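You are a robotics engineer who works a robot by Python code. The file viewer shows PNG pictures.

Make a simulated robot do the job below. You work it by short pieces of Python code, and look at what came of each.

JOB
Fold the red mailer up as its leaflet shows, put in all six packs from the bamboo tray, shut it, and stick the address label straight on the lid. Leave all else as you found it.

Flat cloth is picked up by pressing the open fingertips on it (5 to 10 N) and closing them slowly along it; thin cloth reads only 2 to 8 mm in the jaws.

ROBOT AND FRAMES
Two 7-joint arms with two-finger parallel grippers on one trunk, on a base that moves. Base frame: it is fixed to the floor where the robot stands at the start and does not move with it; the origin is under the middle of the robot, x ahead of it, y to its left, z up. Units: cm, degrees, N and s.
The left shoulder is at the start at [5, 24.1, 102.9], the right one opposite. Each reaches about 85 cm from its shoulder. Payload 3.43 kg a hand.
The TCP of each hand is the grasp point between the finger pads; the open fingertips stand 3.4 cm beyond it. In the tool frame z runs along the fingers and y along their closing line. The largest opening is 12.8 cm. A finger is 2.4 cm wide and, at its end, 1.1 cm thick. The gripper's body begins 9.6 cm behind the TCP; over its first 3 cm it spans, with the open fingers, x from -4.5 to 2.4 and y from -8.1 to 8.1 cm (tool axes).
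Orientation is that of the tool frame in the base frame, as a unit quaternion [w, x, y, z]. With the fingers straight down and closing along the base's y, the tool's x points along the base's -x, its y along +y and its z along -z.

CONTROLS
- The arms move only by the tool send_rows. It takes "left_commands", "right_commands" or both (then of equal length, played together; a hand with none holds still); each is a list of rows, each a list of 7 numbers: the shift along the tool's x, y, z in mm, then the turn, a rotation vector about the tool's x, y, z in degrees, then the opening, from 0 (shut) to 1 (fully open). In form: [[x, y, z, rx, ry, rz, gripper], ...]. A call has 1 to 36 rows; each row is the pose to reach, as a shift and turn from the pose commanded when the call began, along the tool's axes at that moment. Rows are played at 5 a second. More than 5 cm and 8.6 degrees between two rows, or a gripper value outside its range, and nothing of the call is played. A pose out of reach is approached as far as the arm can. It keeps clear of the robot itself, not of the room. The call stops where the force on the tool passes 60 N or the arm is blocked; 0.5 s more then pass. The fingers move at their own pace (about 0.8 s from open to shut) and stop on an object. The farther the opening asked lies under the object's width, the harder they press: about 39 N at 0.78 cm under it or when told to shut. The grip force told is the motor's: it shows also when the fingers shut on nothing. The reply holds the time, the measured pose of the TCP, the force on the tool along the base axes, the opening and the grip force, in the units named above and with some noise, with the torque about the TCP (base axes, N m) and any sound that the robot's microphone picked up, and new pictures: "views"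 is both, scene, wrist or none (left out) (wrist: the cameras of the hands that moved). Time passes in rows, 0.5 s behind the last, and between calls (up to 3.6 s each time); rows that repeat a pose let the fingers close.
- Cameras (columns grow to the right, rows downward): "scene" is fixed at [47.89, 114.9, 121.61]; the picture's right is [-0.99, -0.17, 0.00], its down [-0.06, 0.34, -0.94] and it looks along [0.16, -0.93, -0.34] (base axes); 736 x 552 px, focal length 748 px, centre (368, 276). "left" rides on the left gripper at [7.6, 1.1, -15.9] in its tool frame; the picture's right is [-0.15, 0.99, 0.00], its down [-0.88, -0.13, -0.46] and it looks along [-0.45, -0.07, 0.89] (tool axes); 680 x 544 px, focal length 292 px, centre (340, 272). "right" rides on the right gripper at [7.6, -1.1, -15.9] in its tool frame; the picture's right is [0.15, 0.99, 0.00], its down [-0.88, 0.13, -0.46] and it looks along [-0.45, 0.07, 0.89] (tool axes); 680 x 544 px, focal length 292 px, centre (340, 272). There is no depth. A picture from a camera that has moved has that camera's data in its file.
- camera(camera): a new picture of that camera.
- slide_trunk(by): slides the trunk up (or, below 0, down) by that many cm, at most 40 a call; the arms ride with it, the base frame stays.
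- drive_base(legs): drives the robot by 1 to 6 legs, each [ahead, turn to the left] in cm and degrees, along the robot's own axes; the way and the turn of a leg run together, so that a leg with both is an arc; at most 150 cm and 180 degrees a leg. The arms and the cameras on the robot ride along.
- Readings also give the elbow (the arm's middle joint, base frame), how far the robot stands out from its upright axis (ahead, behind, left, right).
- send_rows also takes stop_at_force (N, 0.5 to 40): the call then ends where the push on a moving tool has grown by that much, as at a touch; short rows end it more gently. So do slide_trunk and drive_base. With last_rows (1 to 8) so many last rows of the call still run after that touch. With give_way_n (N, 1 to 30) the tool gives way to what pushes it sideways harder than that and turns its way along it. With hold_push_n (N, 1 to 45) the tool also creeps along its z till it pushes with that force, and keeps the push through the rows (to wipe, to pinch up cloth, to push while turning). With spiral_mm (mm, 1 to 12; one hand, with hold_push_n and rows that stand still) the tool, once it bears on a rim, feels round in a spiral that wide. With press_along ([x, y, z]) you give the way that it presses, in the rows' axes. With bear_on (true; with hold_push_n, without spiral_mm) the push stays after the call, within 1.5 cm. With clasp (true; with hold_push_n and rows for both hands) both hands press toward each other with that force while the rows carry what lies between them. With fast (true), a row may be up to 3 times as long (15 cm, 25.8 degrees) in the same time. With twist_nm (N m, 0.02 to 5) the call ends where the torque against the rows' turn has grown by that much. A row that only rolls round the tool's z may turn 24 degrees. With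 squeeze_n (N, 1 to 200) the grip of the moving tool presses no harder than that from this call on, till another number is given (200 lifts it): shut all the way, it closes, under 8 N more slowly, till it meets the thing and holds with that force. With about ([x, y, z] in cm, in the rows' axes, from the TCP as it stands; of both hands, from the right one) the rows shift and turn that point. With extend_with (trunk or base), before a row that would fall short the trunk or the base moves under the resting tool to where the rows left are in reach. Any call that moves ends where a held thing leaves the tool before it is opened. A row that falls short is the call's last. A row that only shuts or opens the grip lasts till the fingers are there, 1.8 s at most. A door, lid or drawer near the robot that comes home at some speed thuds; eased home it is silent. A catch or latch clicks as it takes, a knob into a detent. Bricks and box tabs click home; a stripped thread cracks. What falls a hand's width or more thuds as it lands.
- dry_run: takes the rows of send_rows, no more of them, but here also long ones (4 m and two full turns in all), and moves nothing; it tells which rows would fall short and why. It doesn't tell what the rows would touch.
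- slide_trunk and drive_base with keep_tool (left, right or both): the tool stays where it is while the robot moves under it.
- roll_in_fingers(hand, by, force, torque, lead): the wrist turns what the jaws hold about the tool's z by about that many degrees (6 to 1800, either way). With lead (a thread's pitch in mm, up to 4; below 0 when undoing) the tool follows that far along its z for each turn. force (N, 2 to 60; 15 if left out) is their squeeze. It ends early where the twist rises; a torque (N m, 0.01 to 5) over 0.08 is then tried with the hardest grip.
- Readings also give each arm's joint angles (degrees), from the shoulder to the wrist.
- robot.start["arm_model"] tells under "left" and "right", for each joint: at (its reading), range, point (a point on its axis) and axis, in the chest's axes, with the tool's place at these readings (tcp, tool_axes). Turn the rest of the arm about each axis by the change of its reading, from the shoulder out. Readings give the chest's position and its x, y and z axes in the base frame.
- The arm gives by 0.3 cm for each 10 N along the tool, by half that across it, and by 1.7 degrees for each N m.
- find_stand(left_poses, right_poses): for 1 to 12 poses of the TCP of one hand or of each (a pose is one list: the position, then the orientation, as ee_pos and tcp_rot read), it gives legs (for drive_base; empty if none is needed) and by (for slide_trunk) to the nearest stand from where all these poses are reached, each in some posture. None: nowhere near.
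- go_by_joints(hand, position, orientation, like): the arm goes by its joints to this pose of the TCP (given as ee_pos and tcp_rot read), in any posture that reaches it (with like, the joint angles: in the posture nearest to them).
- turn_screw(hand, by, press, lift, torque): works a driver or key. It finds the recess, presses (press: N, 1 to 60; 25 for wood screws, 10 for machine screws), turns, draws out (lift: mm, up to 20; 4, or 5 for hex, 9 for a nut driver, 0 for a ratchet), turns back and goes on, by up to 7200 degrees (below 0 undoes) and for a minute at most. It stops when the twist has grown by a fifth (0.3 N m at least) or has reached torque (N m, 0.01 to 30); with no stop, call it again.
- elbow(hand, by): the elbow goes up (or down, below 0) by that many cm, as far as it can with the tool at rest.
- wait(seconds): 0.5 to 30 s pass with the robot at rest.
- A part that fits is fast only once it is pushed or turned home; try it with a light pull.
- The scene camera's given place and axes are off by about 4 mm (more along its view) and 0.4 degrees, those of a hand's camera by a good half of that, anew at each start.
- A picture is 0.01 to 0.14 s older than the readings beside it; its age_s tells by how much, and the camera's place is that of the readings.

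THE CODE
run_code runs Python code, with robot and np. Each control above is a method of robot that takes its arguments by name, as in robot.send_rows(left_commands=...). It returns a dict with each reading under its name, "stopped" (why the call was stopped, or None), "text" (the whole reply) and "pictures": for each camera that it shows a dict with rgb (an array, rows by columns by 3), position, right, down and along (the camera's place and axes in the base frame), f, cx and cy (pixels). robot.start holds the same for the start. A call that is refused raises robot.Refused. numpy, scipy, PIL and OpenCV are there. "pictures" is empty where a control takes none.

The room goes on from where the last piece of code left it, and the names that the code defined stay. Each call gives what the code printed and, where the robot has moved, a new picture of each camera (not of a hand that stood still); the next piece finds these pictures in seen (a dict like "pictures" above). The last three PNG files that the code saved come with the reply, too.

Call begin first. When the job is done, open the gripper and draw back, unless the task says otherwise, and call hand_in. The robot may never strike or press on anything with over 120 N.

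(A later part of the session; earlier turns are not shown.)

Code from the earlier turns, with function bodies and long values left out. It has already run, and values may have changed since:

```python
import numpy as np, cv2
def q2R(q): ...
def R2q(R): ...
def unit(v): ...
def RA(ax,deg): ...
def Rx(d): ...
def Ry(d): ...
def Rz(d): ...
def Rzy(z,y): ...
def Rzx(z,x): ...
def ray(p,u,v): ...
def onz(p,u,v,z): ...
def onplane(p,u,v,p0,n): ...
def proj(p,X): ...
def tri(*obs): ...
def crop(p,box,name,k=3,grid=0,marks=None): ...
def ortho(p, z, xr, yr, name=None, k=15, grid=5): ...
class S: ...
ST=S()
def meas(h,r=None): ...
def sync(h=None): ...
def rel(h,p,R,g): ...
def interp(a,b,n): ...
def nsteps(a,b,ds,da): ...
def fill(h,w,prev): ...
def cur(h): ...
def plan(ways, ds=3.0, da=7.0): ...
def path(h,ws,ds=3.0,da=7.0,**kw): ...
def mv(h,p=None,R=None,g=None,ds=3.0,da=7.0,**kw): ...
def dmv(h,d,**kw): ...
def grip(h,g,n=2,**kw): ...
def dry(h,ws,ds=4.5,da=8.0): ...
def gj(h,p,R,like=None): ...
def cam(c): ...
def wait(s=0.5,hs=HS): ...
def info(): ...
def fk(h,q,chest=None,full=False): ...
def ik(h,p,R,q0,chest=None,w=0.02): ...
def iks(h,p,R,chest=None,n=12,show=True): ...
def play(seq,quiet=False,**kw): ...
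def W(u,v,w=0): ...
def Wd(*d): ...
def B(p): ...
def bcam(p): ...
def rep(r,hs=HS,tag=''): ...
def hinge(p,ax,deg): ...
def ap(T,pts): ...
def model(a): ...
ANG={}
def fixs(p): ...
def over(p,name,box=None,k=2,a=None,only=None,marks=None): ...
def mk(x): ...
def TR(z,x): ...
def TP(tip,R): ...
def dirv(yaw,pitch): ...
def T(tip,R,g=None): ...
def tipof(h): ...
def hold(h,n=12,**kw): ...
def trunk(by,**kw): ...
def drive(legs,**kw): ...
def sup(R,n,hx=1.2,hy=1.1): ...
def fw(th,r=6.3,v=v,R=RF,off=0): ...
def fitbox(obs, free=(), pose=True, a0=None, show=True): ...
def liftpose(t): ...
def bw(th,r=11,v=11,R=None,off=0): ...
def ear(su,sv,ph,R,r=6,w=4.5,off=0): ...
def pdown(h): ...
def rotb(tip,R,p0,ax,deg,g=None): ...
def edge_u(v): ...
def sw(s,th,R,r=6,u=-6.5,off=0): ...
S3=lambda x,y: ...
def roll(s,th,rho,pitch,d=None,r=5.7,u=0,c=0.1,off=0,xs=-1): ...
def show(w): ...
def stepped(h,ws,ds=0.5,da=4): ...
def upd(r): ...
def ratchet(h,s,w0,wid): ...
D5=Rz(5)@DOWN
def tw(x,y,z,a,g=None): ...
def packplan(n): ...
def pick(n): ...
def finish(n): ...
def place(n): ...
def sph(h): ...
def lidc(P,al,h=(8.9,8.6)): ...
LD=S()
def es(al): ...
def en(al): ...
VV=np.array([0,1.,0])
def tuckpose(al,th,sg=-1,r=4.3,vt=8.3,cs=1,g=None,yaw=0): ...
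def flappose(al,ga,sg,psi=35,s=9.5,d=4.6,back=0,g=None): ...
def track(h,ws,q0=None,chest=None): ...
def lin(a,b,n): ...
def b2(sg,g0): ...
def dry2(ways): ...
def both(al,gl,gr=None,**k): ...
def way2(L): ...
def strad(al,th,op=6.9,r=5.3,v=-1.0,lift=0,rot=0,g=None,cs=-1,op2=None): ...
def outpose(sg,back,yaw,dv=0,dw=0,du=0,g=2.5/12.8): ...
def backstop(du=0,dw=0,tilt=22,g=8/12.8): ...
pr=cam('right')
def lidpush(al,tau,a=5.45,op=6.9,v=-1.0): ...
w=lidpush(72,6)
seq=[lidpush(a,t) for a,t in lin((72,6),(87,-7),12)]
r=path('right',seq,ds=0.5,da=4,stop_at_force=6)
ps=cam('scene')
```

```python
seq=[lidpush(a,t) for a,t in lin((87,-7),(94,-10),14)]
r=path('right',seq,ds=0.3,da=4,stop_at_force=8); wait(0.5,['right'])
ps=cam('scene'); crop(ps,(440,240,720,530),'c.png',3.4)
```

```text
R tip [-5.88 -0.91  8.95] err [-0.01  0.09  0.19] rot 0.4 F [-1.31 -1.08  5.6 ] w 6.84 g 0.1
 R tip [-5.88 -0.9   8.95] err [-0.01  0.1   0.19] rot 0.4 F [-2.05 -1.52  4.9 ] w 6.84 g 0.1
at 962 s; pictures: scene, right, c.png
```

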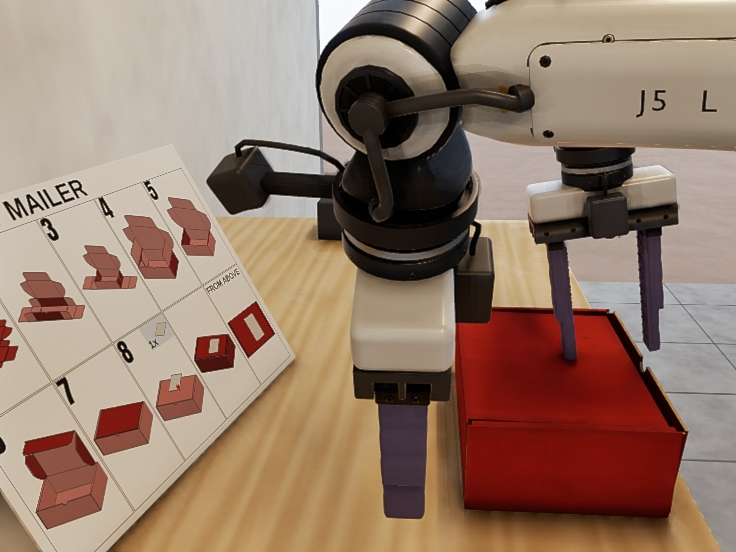

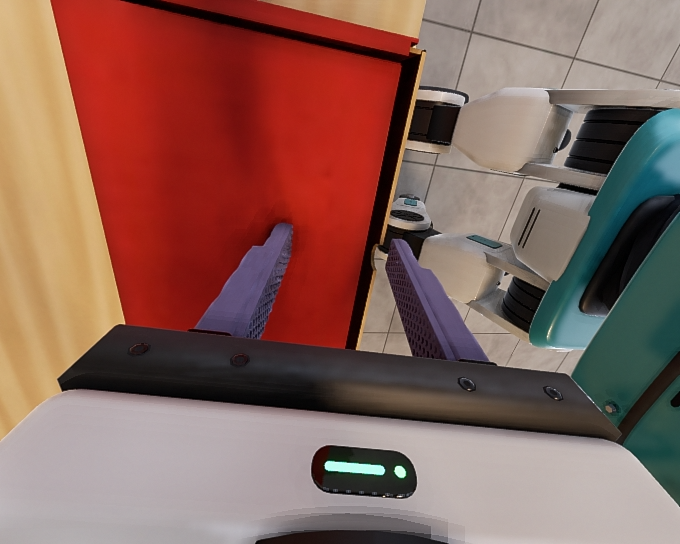

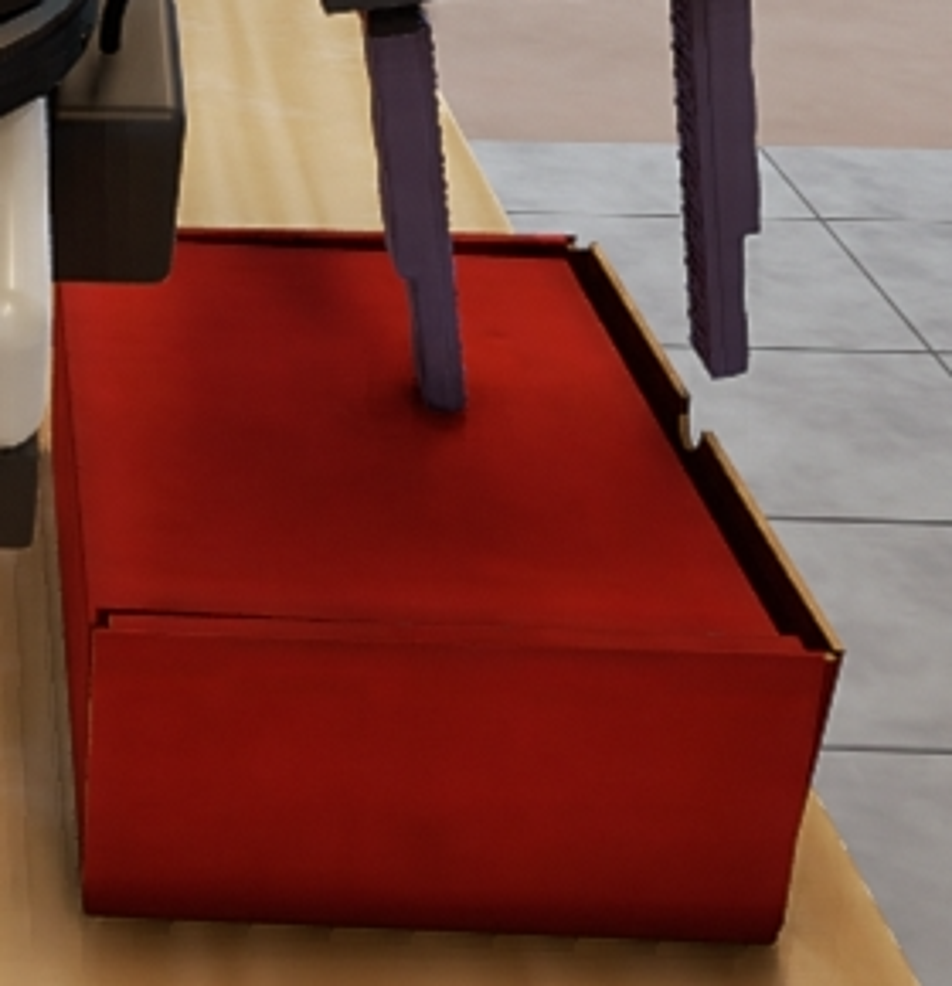

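```python
seq=[lidpush(a,-10) for a in np.linspace(93,84,10)]
r=path('right',seq,ds=0.3,da=4)
r=dmv('right',[0,0,5],ds=1)
ps0=cam('scene'); crop(ps0,(440,240,720,530),'b.png',3.4)
wait(10,['right'])
ps=cam('scene'); crop(ps,(440,240,720,530),'c.png',3.4)
```

```text
R tip [-5.86 -1.08 10.53] err [-0.05 -0.07 -0.05] rot 0.2 F [-0.19  0.12 -0.5 ] w 6.86 g 0.0
 R tip [-5.99 -0.94 15.65] err [-0.19  0.05  0.07] rot 0.2 F [ 1.3  -0.02  0.8 ] w 6.86 g 0.1
 R tip [-5.98 -0.93 15.61] err [-0.17  0.06  0.03] rot 0.1 F [ 0.57 -0.35  0.5 ] w 6.86 g 0.1
at 977 s; pictures: scene, right, b.png, c.png
```

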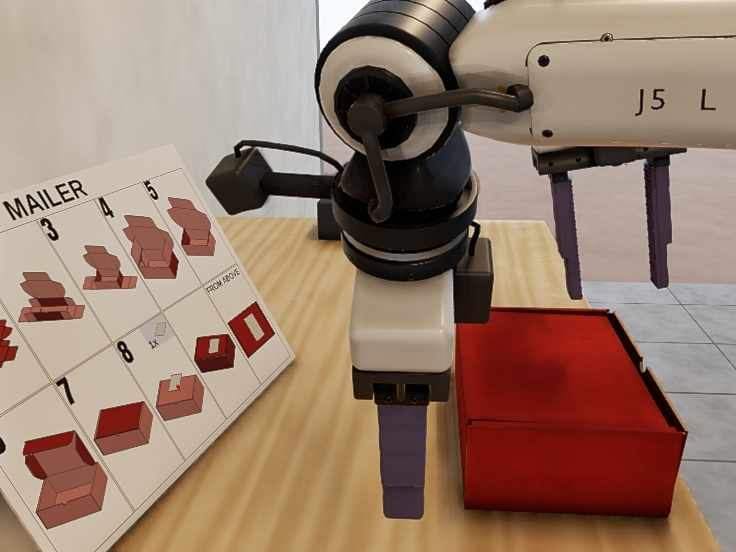

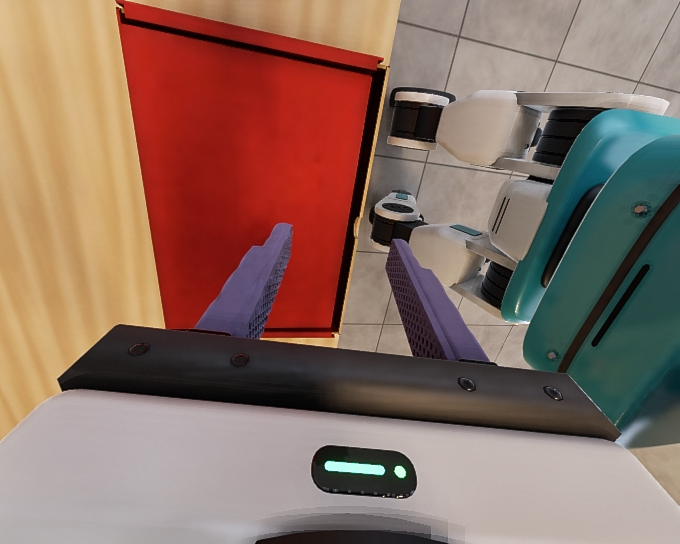

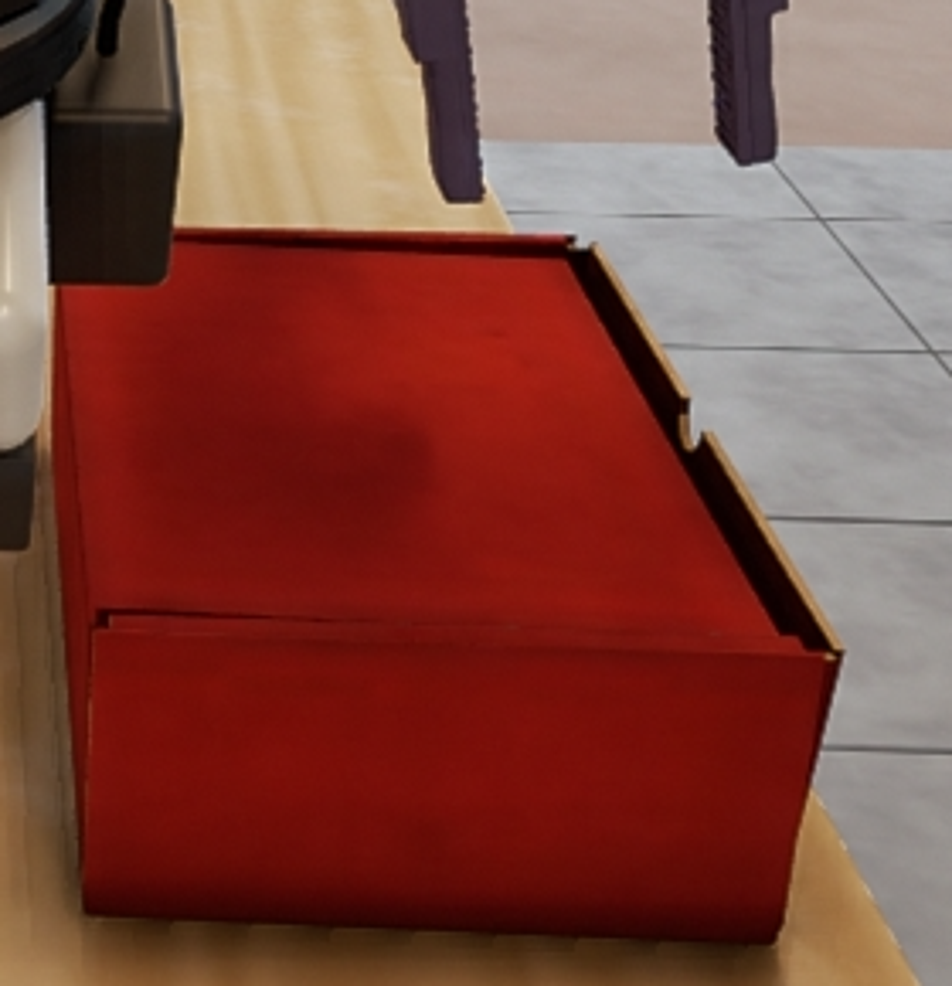

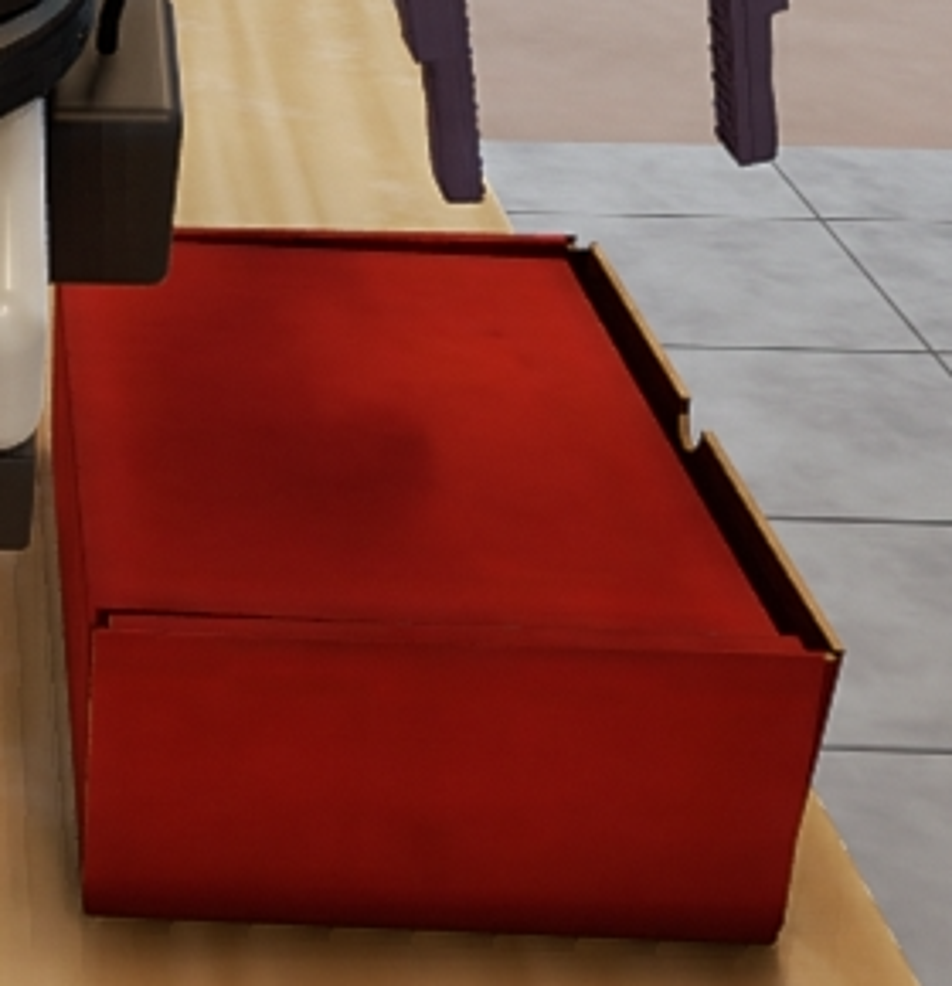

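```python
ANG.update(lid=95,t=86,dL=90,dR=90)
wl=[T([8,28,24],TR([0,-0.2,-1],[0,1,0])),T([-8,22,27],D5,0.5)]
wr=[T([-6,-8,24],TR([0,0,-1],[-0.3,-1,0])),T([-8,-22,27],D5,0.5)]
dry('left',wl); dry('right',wr)
r=play(plan({'left':wl,'right':wr},ds=3,da=8)); info()
ps=cam('scene'); crop(ps,(300,170,420,250),'a.png',8)
```

```text
every row is in reach
every row is in reach
 L tip [-7.99 21.83 27.09] err [ 0.01 -0.18  0.09] rot 0.5 F [ 0.14  0.39 -0.2 ] w 6.41 g 0.1
 R tip [ -8.08 -21.96  26.88] err [-0.07  0.02 -0.12] rot 0.3 F [ 0.36 -0.44  0.1 ] w 6.35 g 0.0
clock 981.9
left_joint angles [146.0, 44.4, -121.5, 115.8, 128.3, -85.7, 57.7]
left_elbow [11.9, 89.07, 135.13]
right_joint angles [114.9, 57.5, -83.6, 118.1, 115.9, -106.9, 66.9]
right_elbow [24.95, -3.9, 124.32]
trunk travel left (down, up) [-33.4, 6.7]
robot x, y, heading [-1.9, 43.12, 6.5]
chest position [-1.99, 42.63, 116.17]
stands out [40.5, 28.0, 51.6, 55.4]
at 982 s; pictures: scene, right, left, a.png
```

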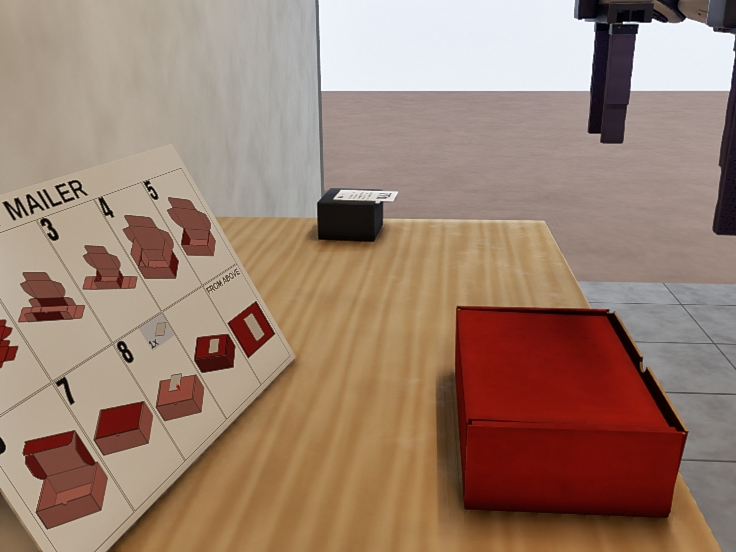

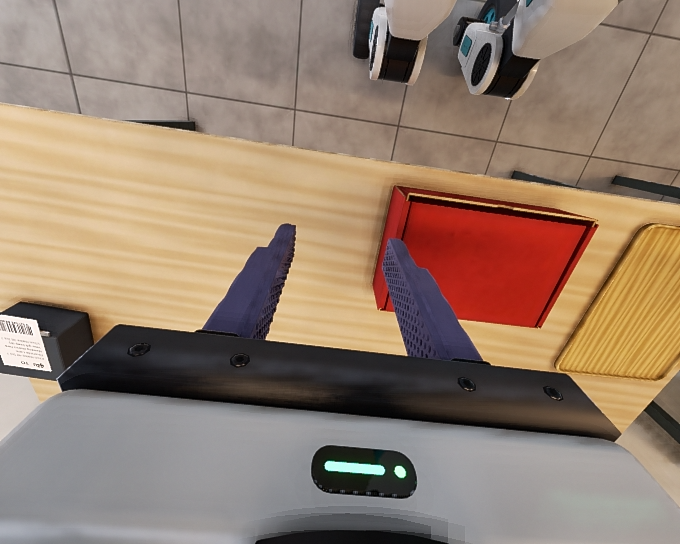

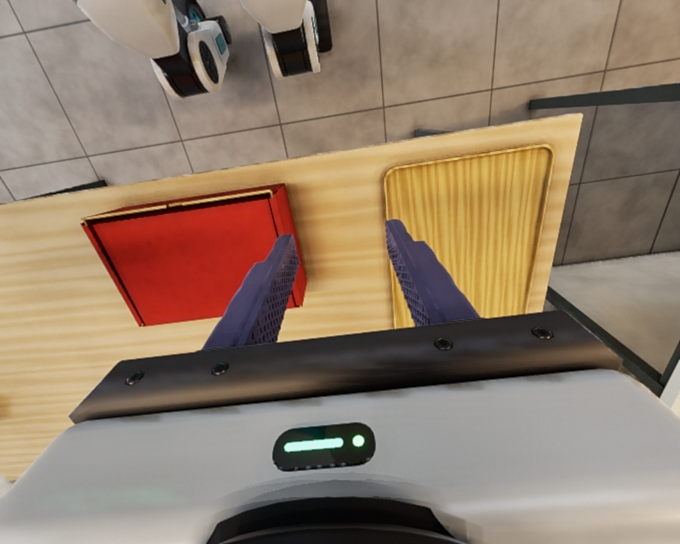

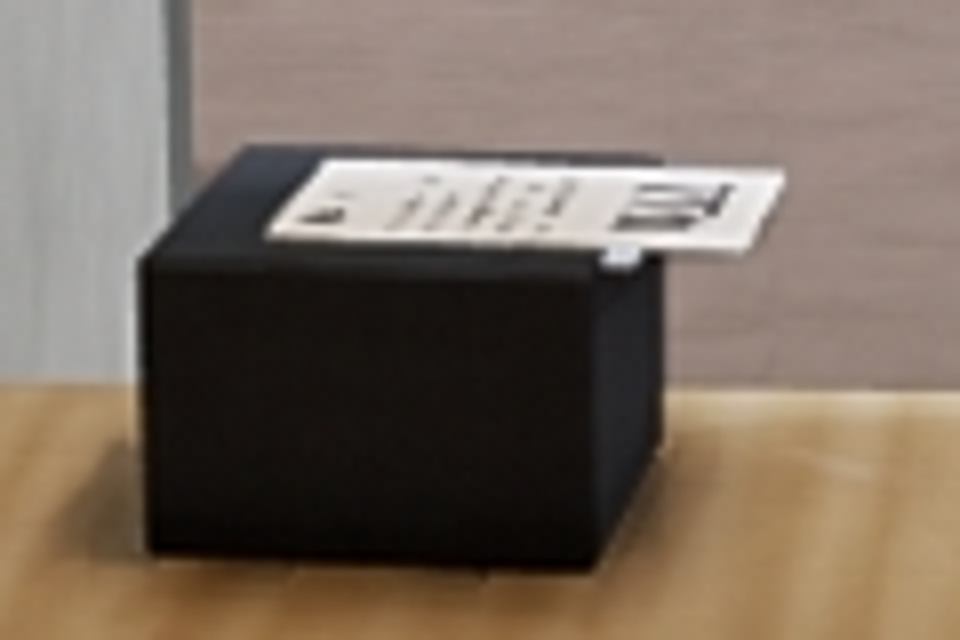

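```python
r=drive([[0,-96.5],[35,0],[0,90]]); info()
```

```text
L tip [ -8.9  -17.1   27.13] err [  2.71 -39.02   0.13] rot 6.4 F [ 0.1  -0.01 -0.3 ] w 6.41 g 0.1
 R tip [-13.97 -60.56  26.86] err [ -2.39 -38.95  -0.14] rot 6.4 F [0.63 0.24 0.4 ] w 6.35 g 0.1
[-1.7, 7.7, -0.3]
clock 992.0
left_joint angles [145.7, 44.5, -121.3, 115.6, 128.2, -85.8, 57.5]
left_elbow [17.27, 52.26, 135.07]
right_joint angles [114.8, 57.4, -83.4, 118.2, 115.6, -107.0, 66.9]
right_elbow [19.89, -41.54, 124.15]
trunk travel left (down, up) [-33.4, 6.7]
robot x, y, heading [-1.7, 7.7, -0.3]
chest position [-1.79, 7.82, 116.24]
stands out [40.6, 28.0, 51.6, 55.4]
at 992 s; pictures: scene, right, left
```

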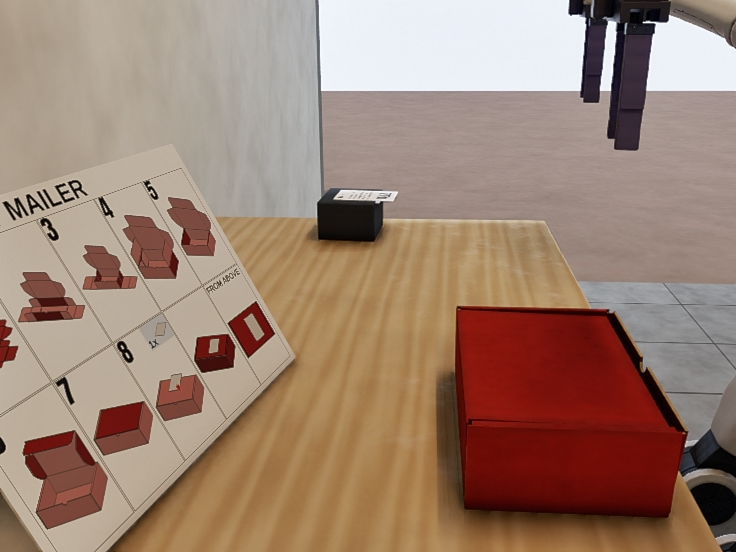

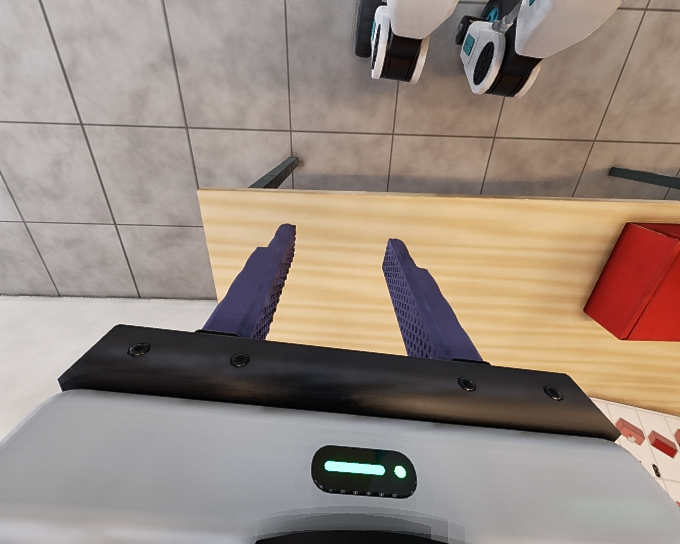

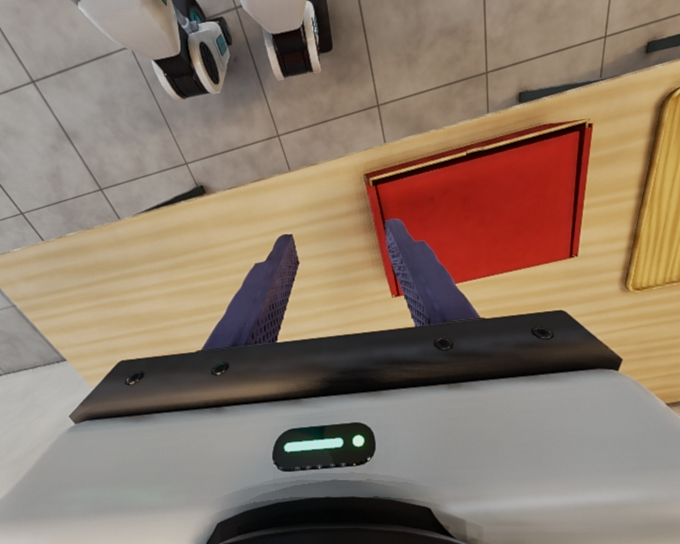

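```python
r=drive([[6,0]])
def RW(z,x): return Rzx(z,x)
def TWp(tip,R,g=None): return (np.array(tip,float)-3.4*R[:,2],R,g)
def tipw(h,m=False):
    p,R=meas(h) if m else ST.cmd[h]; return p+3.4*R[:,2]
RLv=RW(dirv(0,52),[0,0,-1])
w=[TWp([62,-22,102],RLv,1.0),TWp([81,-24,96],RLv,1.0)]
dry('right',w); r=path('right',w,ds=3,da=8); sph('right')
lab1=cam('right'); crop(lab1,(200,60,480,330),'a.png',4,grid=10)
```

```text
L tip [ -2.83 -17.47  27.06] err [ 6.08  0.19 -0.07] rot 0.0 F [ 0.24  0.38 -0.7 ] w 6.41 g 0.1
 R tip [ -7.81 -61.14  26.79] err [ 6.19 -0.01 -0.07] rot 0.0 F [ 0.09 -0.11  0.5 ] w 6.35 g 0.1
[4.36, 7.44, 0.1]
every row is in reach
 R tip [ 32.83 -72.76  16.04] err [-0.07 -0.07 -0.01] rot 0.4 F [ 0.38 -0.24 -0.2 ] w 12.77 g 0.1
right joints [89.4, 35.5, -86.3, 56.2, 73.1, -57.1, 24.4] elbow [35.56, -32.73, 115.89]
at 997 s; pictures: scene, right, left, a.png
```

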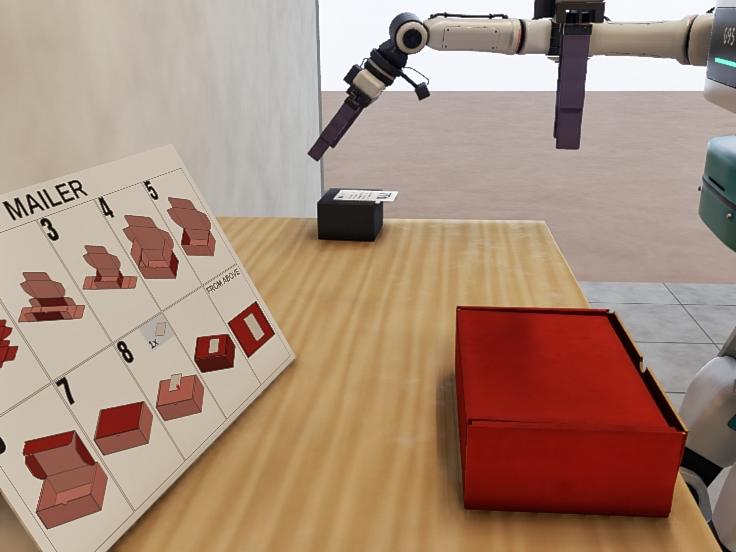

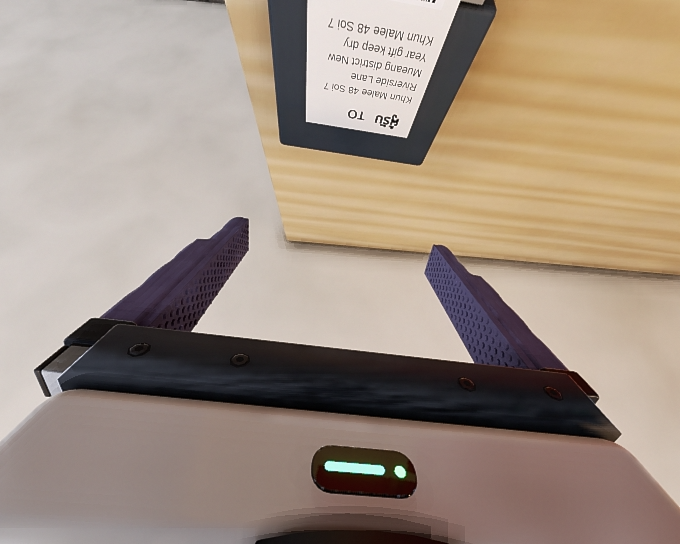

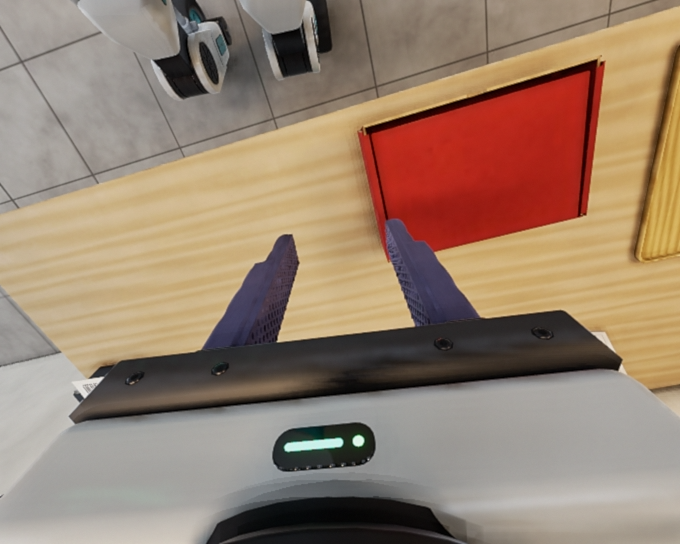

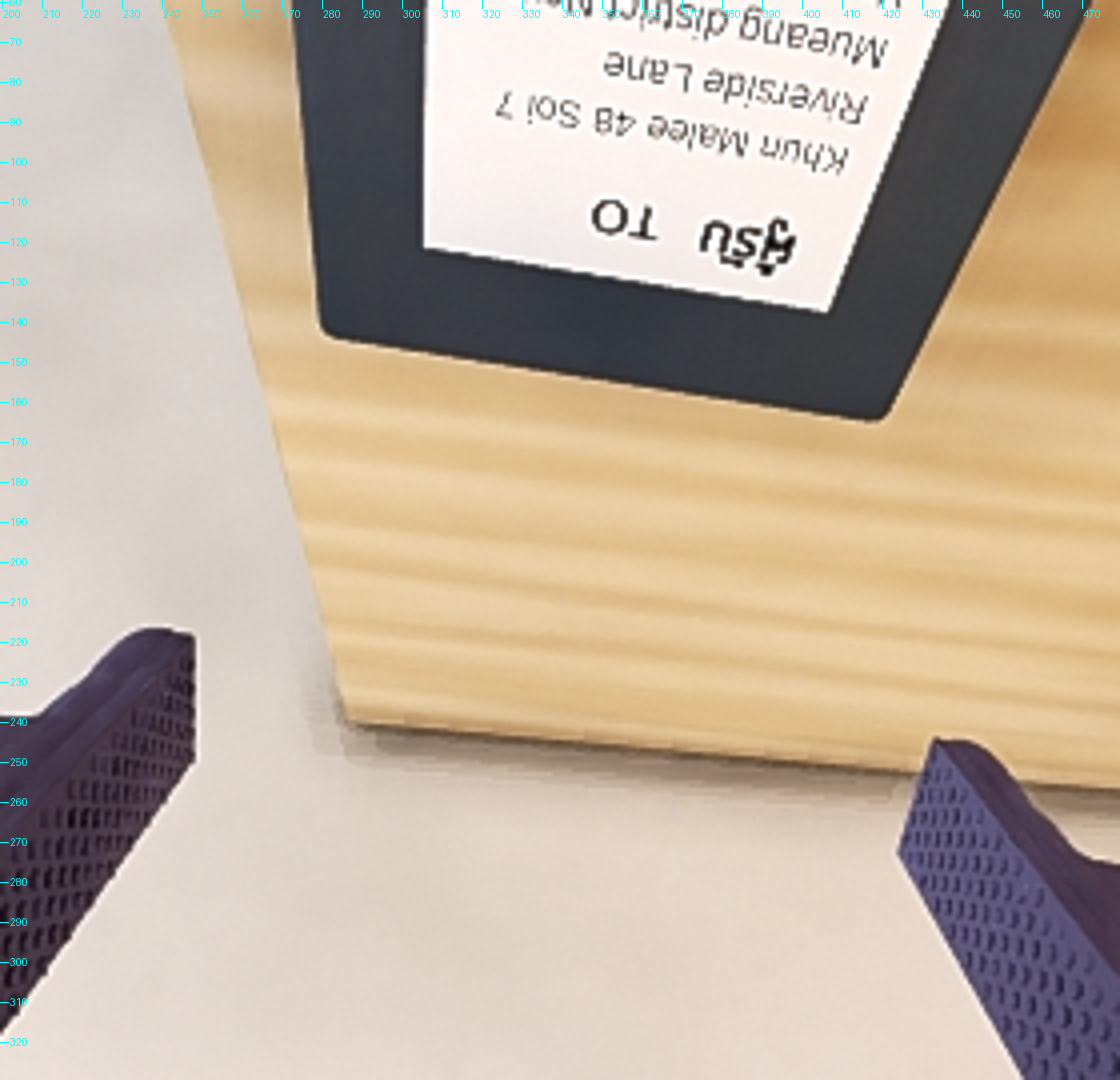

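```python
w=[TWp([77,-24,93],RW(dirv(0,66),[0,0,-1]),1.0)]
dry('right',w); r=path('right',w,ds=2,da=6,stop_at_force=4)
lab2=cam('right'); crop(lab2,(220,0,520,260),'a.png',4,grid=10)
w=[TWp([64,-24,91],RW(dirv(0,40),[0,0,-1]),1.0),TWp([64,-24,87.5],RW(dirv(0,36),[0,0,-1]),1.0)]
dry('right',w); r=path('right',w,ds=2,da=6,stop_at_force=4)
lab3=cam('right'); crop(lab3,(240,170,440,340),'b.png',6,grid=10)
```

```text
every row is in reach
 R tip [ 28.94 -72.3   13.11] err [0.01 0.05 0.06] rot 0.2 F [ 0.22 -0.82  0.7 ] w 12.77 g 0.0
every row is in reach
 R tip [ 15.76 -71.18   7.66] err [-0.22 -0.05  0.11] rot 0.2 F [ 0.39 -0.14  0.2 ] w 12.77 g 0.2
at 1007 s; pictures: scene, right, a.png, b.png
```

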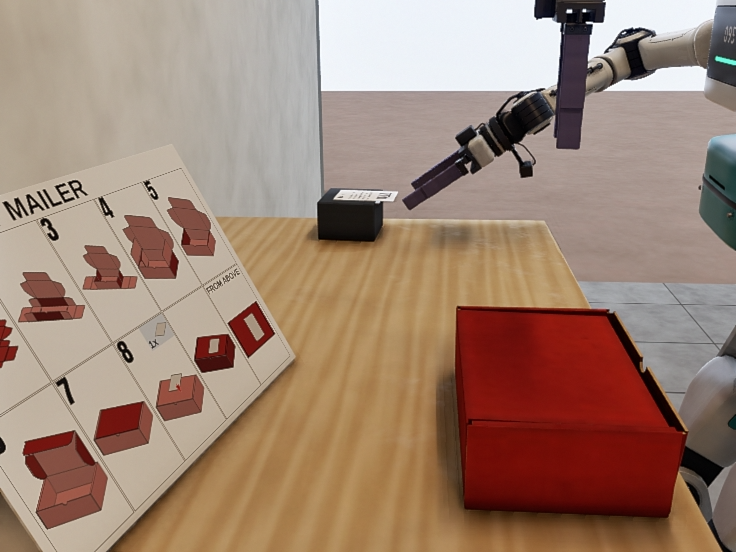

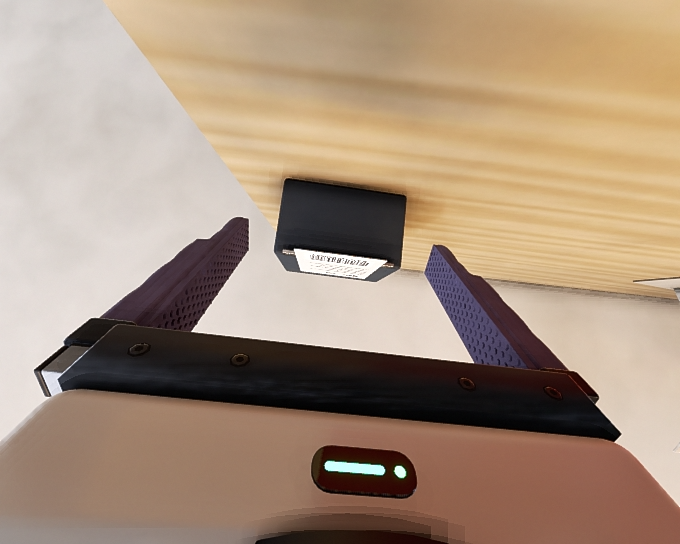

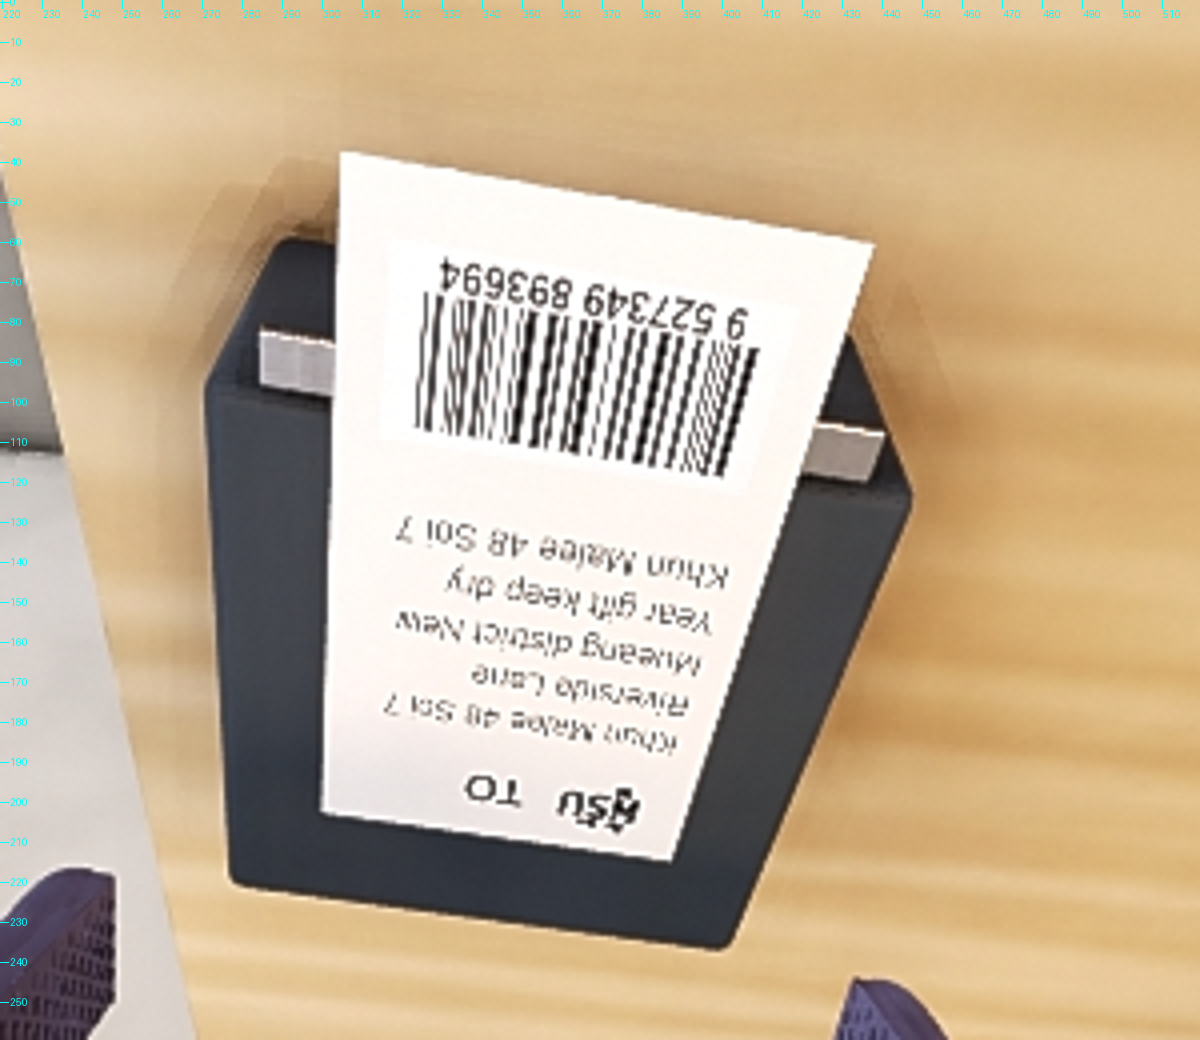

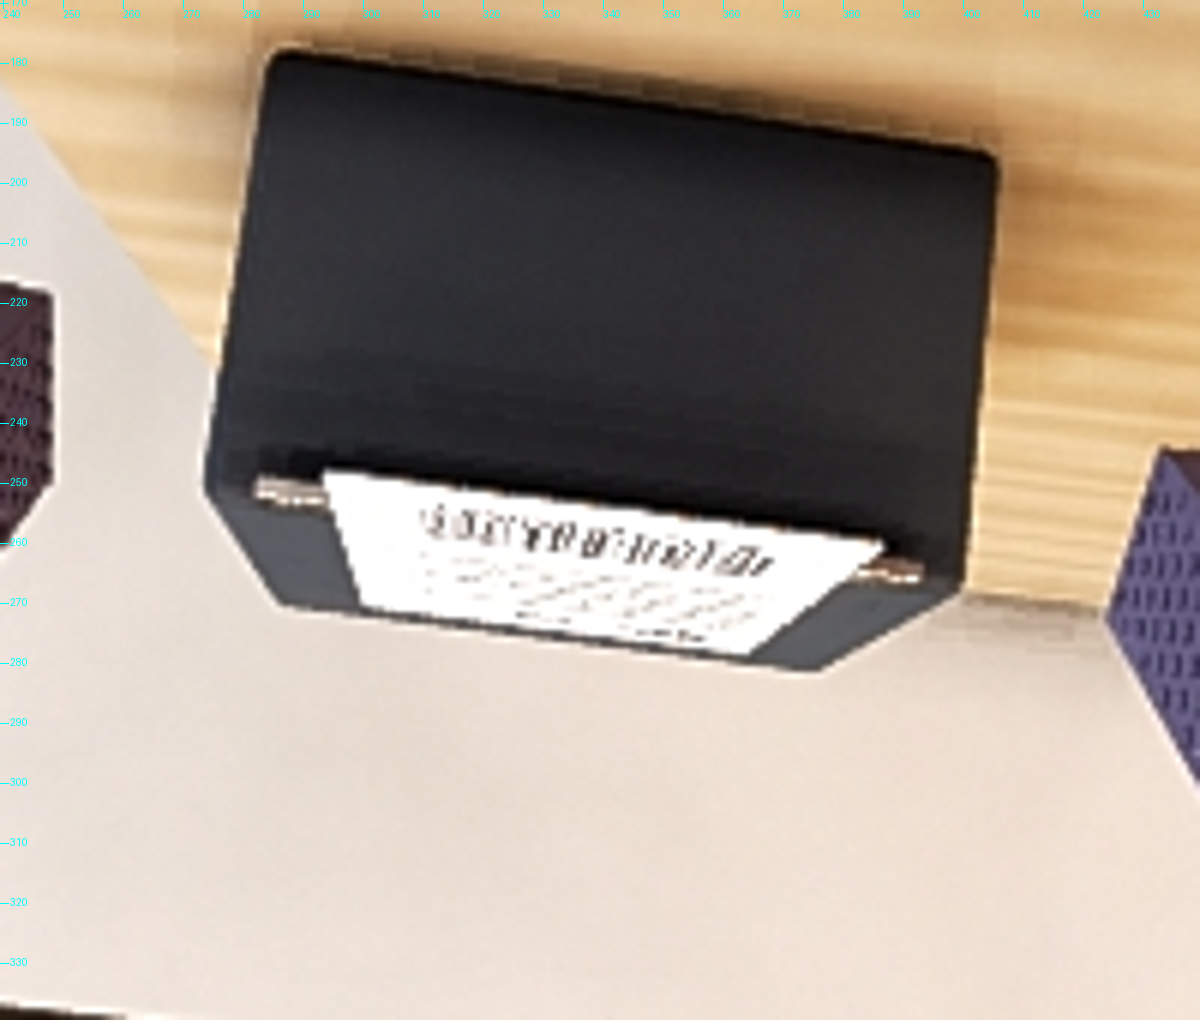

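```python
LP={}
for k,o in {'nR':[(lab2,305.25,37.75),(lab3,293.7,248)],'nL':[(lab2,438.75,61),(lab3,387.7,260.2)],
 'fR':[(lab2,300.25,202.75),(lab3,300.2,270.5),(lab1,306,121.75)],'fL':[(lab2,387.75,215.25),(lab3,365.2,279.2),(lab1,407.5,138.25)],
 'barR':[(lab2,284.75,81),(lab3,282.2,250)],'barL':[(lab2,441,107.75),(lab3,393.8,264.3)]}.items():
    X,e=tri(*o); LP[k]=X; print(k,X.round(2),e)
d=(LP['fR']+LP['fL']-LP['nR']-LP['nL'])/2; print('len',np.linalg.norm(d),'yaw',np.degrees(np.arctan2(d[1],d[0])),'w',np.linalg.norm(LP['nL']-LP['nR']),np.linalg.norm(LP['fL']-LP['fR']))
ortho(lab2,np.mean([LP[k][2] for k in ('nR','nL','fR','fL')]),(64,84),(-32,-16),'a.png',k=45,grid=1)
ps=cam('scene'); crop(ps,(300,170,420,250),'b.png',8,marks=None)
psf=fixs(ps)
for k in LP: print(k,((proj(psf,LP[k])-[300,170])*8).round(0))
```

```text
nR [ 66.81 -27.58  87.5 ] [0.8, 0.6]
nL [ 66.76 -19.89  87.47] [0.9, 0.6]
fR [ 78.38 -27.58  87.52] [1.0, 0.1, 1.3]
fL [ 78.31 -19.82  87.55] [1.2, 1.0, 1.3]
barR [ 69.22 -28.79  87.28] [0.7, 0.5]
barL [ 69.23 -18.72  87.22] [0.5, 0.4]
len 11.55933010186002 yaw 0.17701375255501903 w 7.686606273844068 7.760998723827982
nR [782. 169.]
nL [741. 247.]
fR [321. 154.]
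fL [256. 227.]
barR [693. 164.]
barL [628. 266.]
at 1007 s; pictures: a.png, b.png
```

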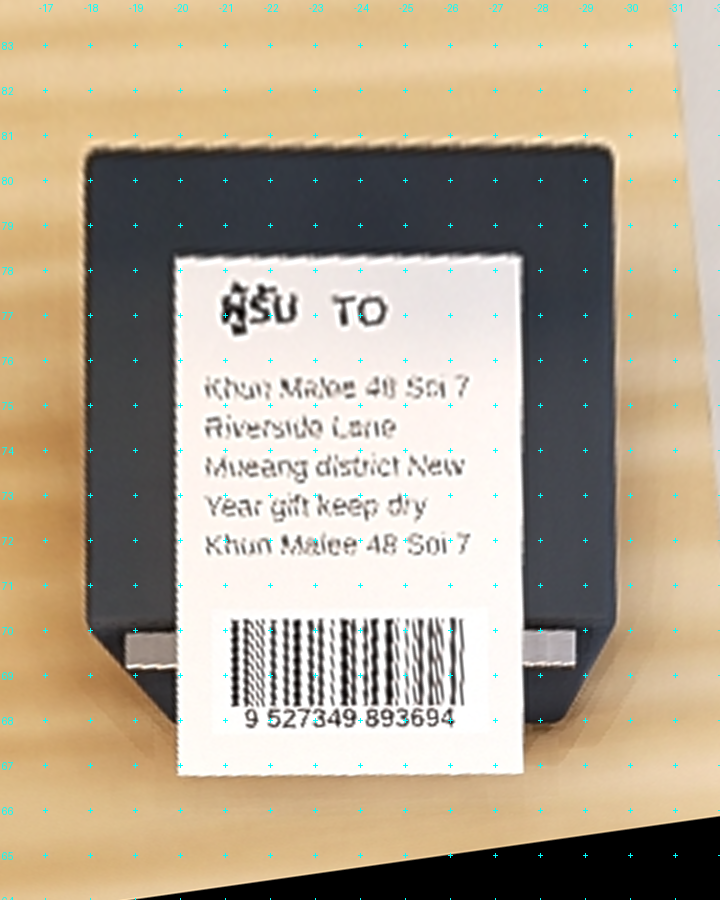

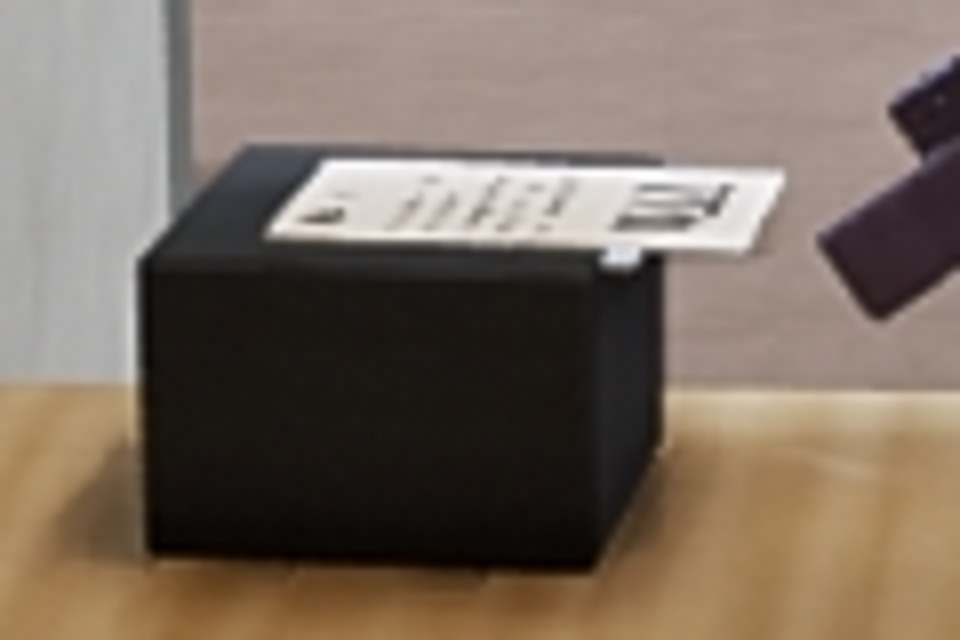

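```python
cp=np.array([7.6,-1.1,-15.9]); cr=np.array([0.15,0.99,0.0]); cd=np.array([-0.88,0.13,-0.46]); ca=np.array([-0.45,0.07,0.89])
pm,Rm=meas('right'); ct={k:Rm.T@np.array(lab3[k]) for k in ('right','down','along')}; cpos=Rm.T@(np.array(lab3['position'])-pm); print(cpos,ct)
def toolray(u,v): return ct['along']+ct['right']*(u-340)/292+ct['down']*(v-272)/292
for u,v in ((120,325),(566,374)):
    d=toolray(u,v); print((cpos+d*(-9.6-cpos[2])/d[2]).round(2))
for u,v in ((58,383),(621,436),(0,462),(680,500)):
    d=toolray(u,v); print((cpos+d*(2.4-cpos[0])/d[0]).round(2))
LY=-23.72; LZ=87.5
def RLb(pitch,yaw=0.2): return Rz(yaw)@RW(dirv(0,pitch),[0,-1,0])
w=[TWp([62,LY,93],RW(dirv(0,25),[0,-0.3,-1]),2/12.8),TWp([62,LY,92],RLb(8),2/12.8),TWp([63,LY,89],RLb(5),2/12.8)]
dry('right',w+[TWp([68.5,LY,LZ],RLb(3))]); track('right',w);
```

```text
[  7.71  -1.14 -15.86] {'right': array([ 0.15,  0.99, -0.  ]), 'down': array([-0.88,  0.13, -0.45]), 'along': array([-0.45,  0.07,  0.89])}
[ 2.13 -6.2  -9.6 ]
[ 2.2   6.38 -9.6 ]
[  2.4   -5.94 -11.74]
[  2.4    6.09 -11.66]
[  2.4   -5.58 -13.21]
[  2.4    6.12 -12.92]
every row is in reach
   [ 26.  69. -44. 126.   7. -52.  52.] err 0.0 m 18 elb [-34. -87.  26.] wr [-10. -68.  24.]
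   [ 16.  66. -48. 120. -37. -46.   9.] err 0.0 m 24 elb [-35. -87.  23.] wr [-13. -68.  16.]
   [  9.  58. -43. 112. -49. -42.  14.] err 0.0 m 32 elb [-36. -84.  19.] wr [-12. -68.  11.]
at 1007 s; pictures: scene
```

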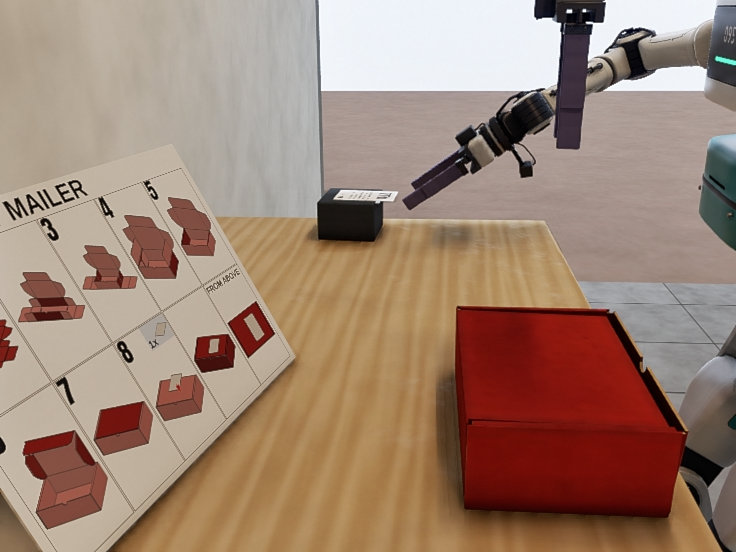

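```python
r=path('right',w,ds=2,da=7); sph('right')
r=path('right',[TWp([65,LY,LZ],RLb(1.5),2/12.8)],ds=0.5,da=2,stop_at_force=3); sph('right'); print(tipw('right',True))
pr=cam('right'); crop(pr,(220,120,460,360),'a.png',4.5,marks=[LP[k] for k in ('nR','nL','fR','fL')])
ps=cam('scene'); crop(ps,(300,120,620,270),'b.png',4)
```

```text
R tip [ 14.77 -70.8    9.12] err [-0.23 -0.05  0.06] rot 0.2 F [ 0.25 -0.53  0.1 ] w 2.05 g 0.0
right joints [67.1, 65.2, -113.8, 112.8, -45.5, -62.3, 37.6] elbow [22.26, -43.68, 109.72]
 R tip [ 16.9  -70.9    7.68] err [-0.11  0.04  0.14] rot 0.4 F [ 0.38 -0.24  0.5 ] w 2.05 g 0.0
right joints [64.0, 60.1, -113.0, 104.6, -50.1, -63.9, 42.9] elbow [23.92, -42.12, 107.76]
[ 64.89 -23.66  87.63]
at 1012 s; pictures: scene, right, a.png, b.png
```

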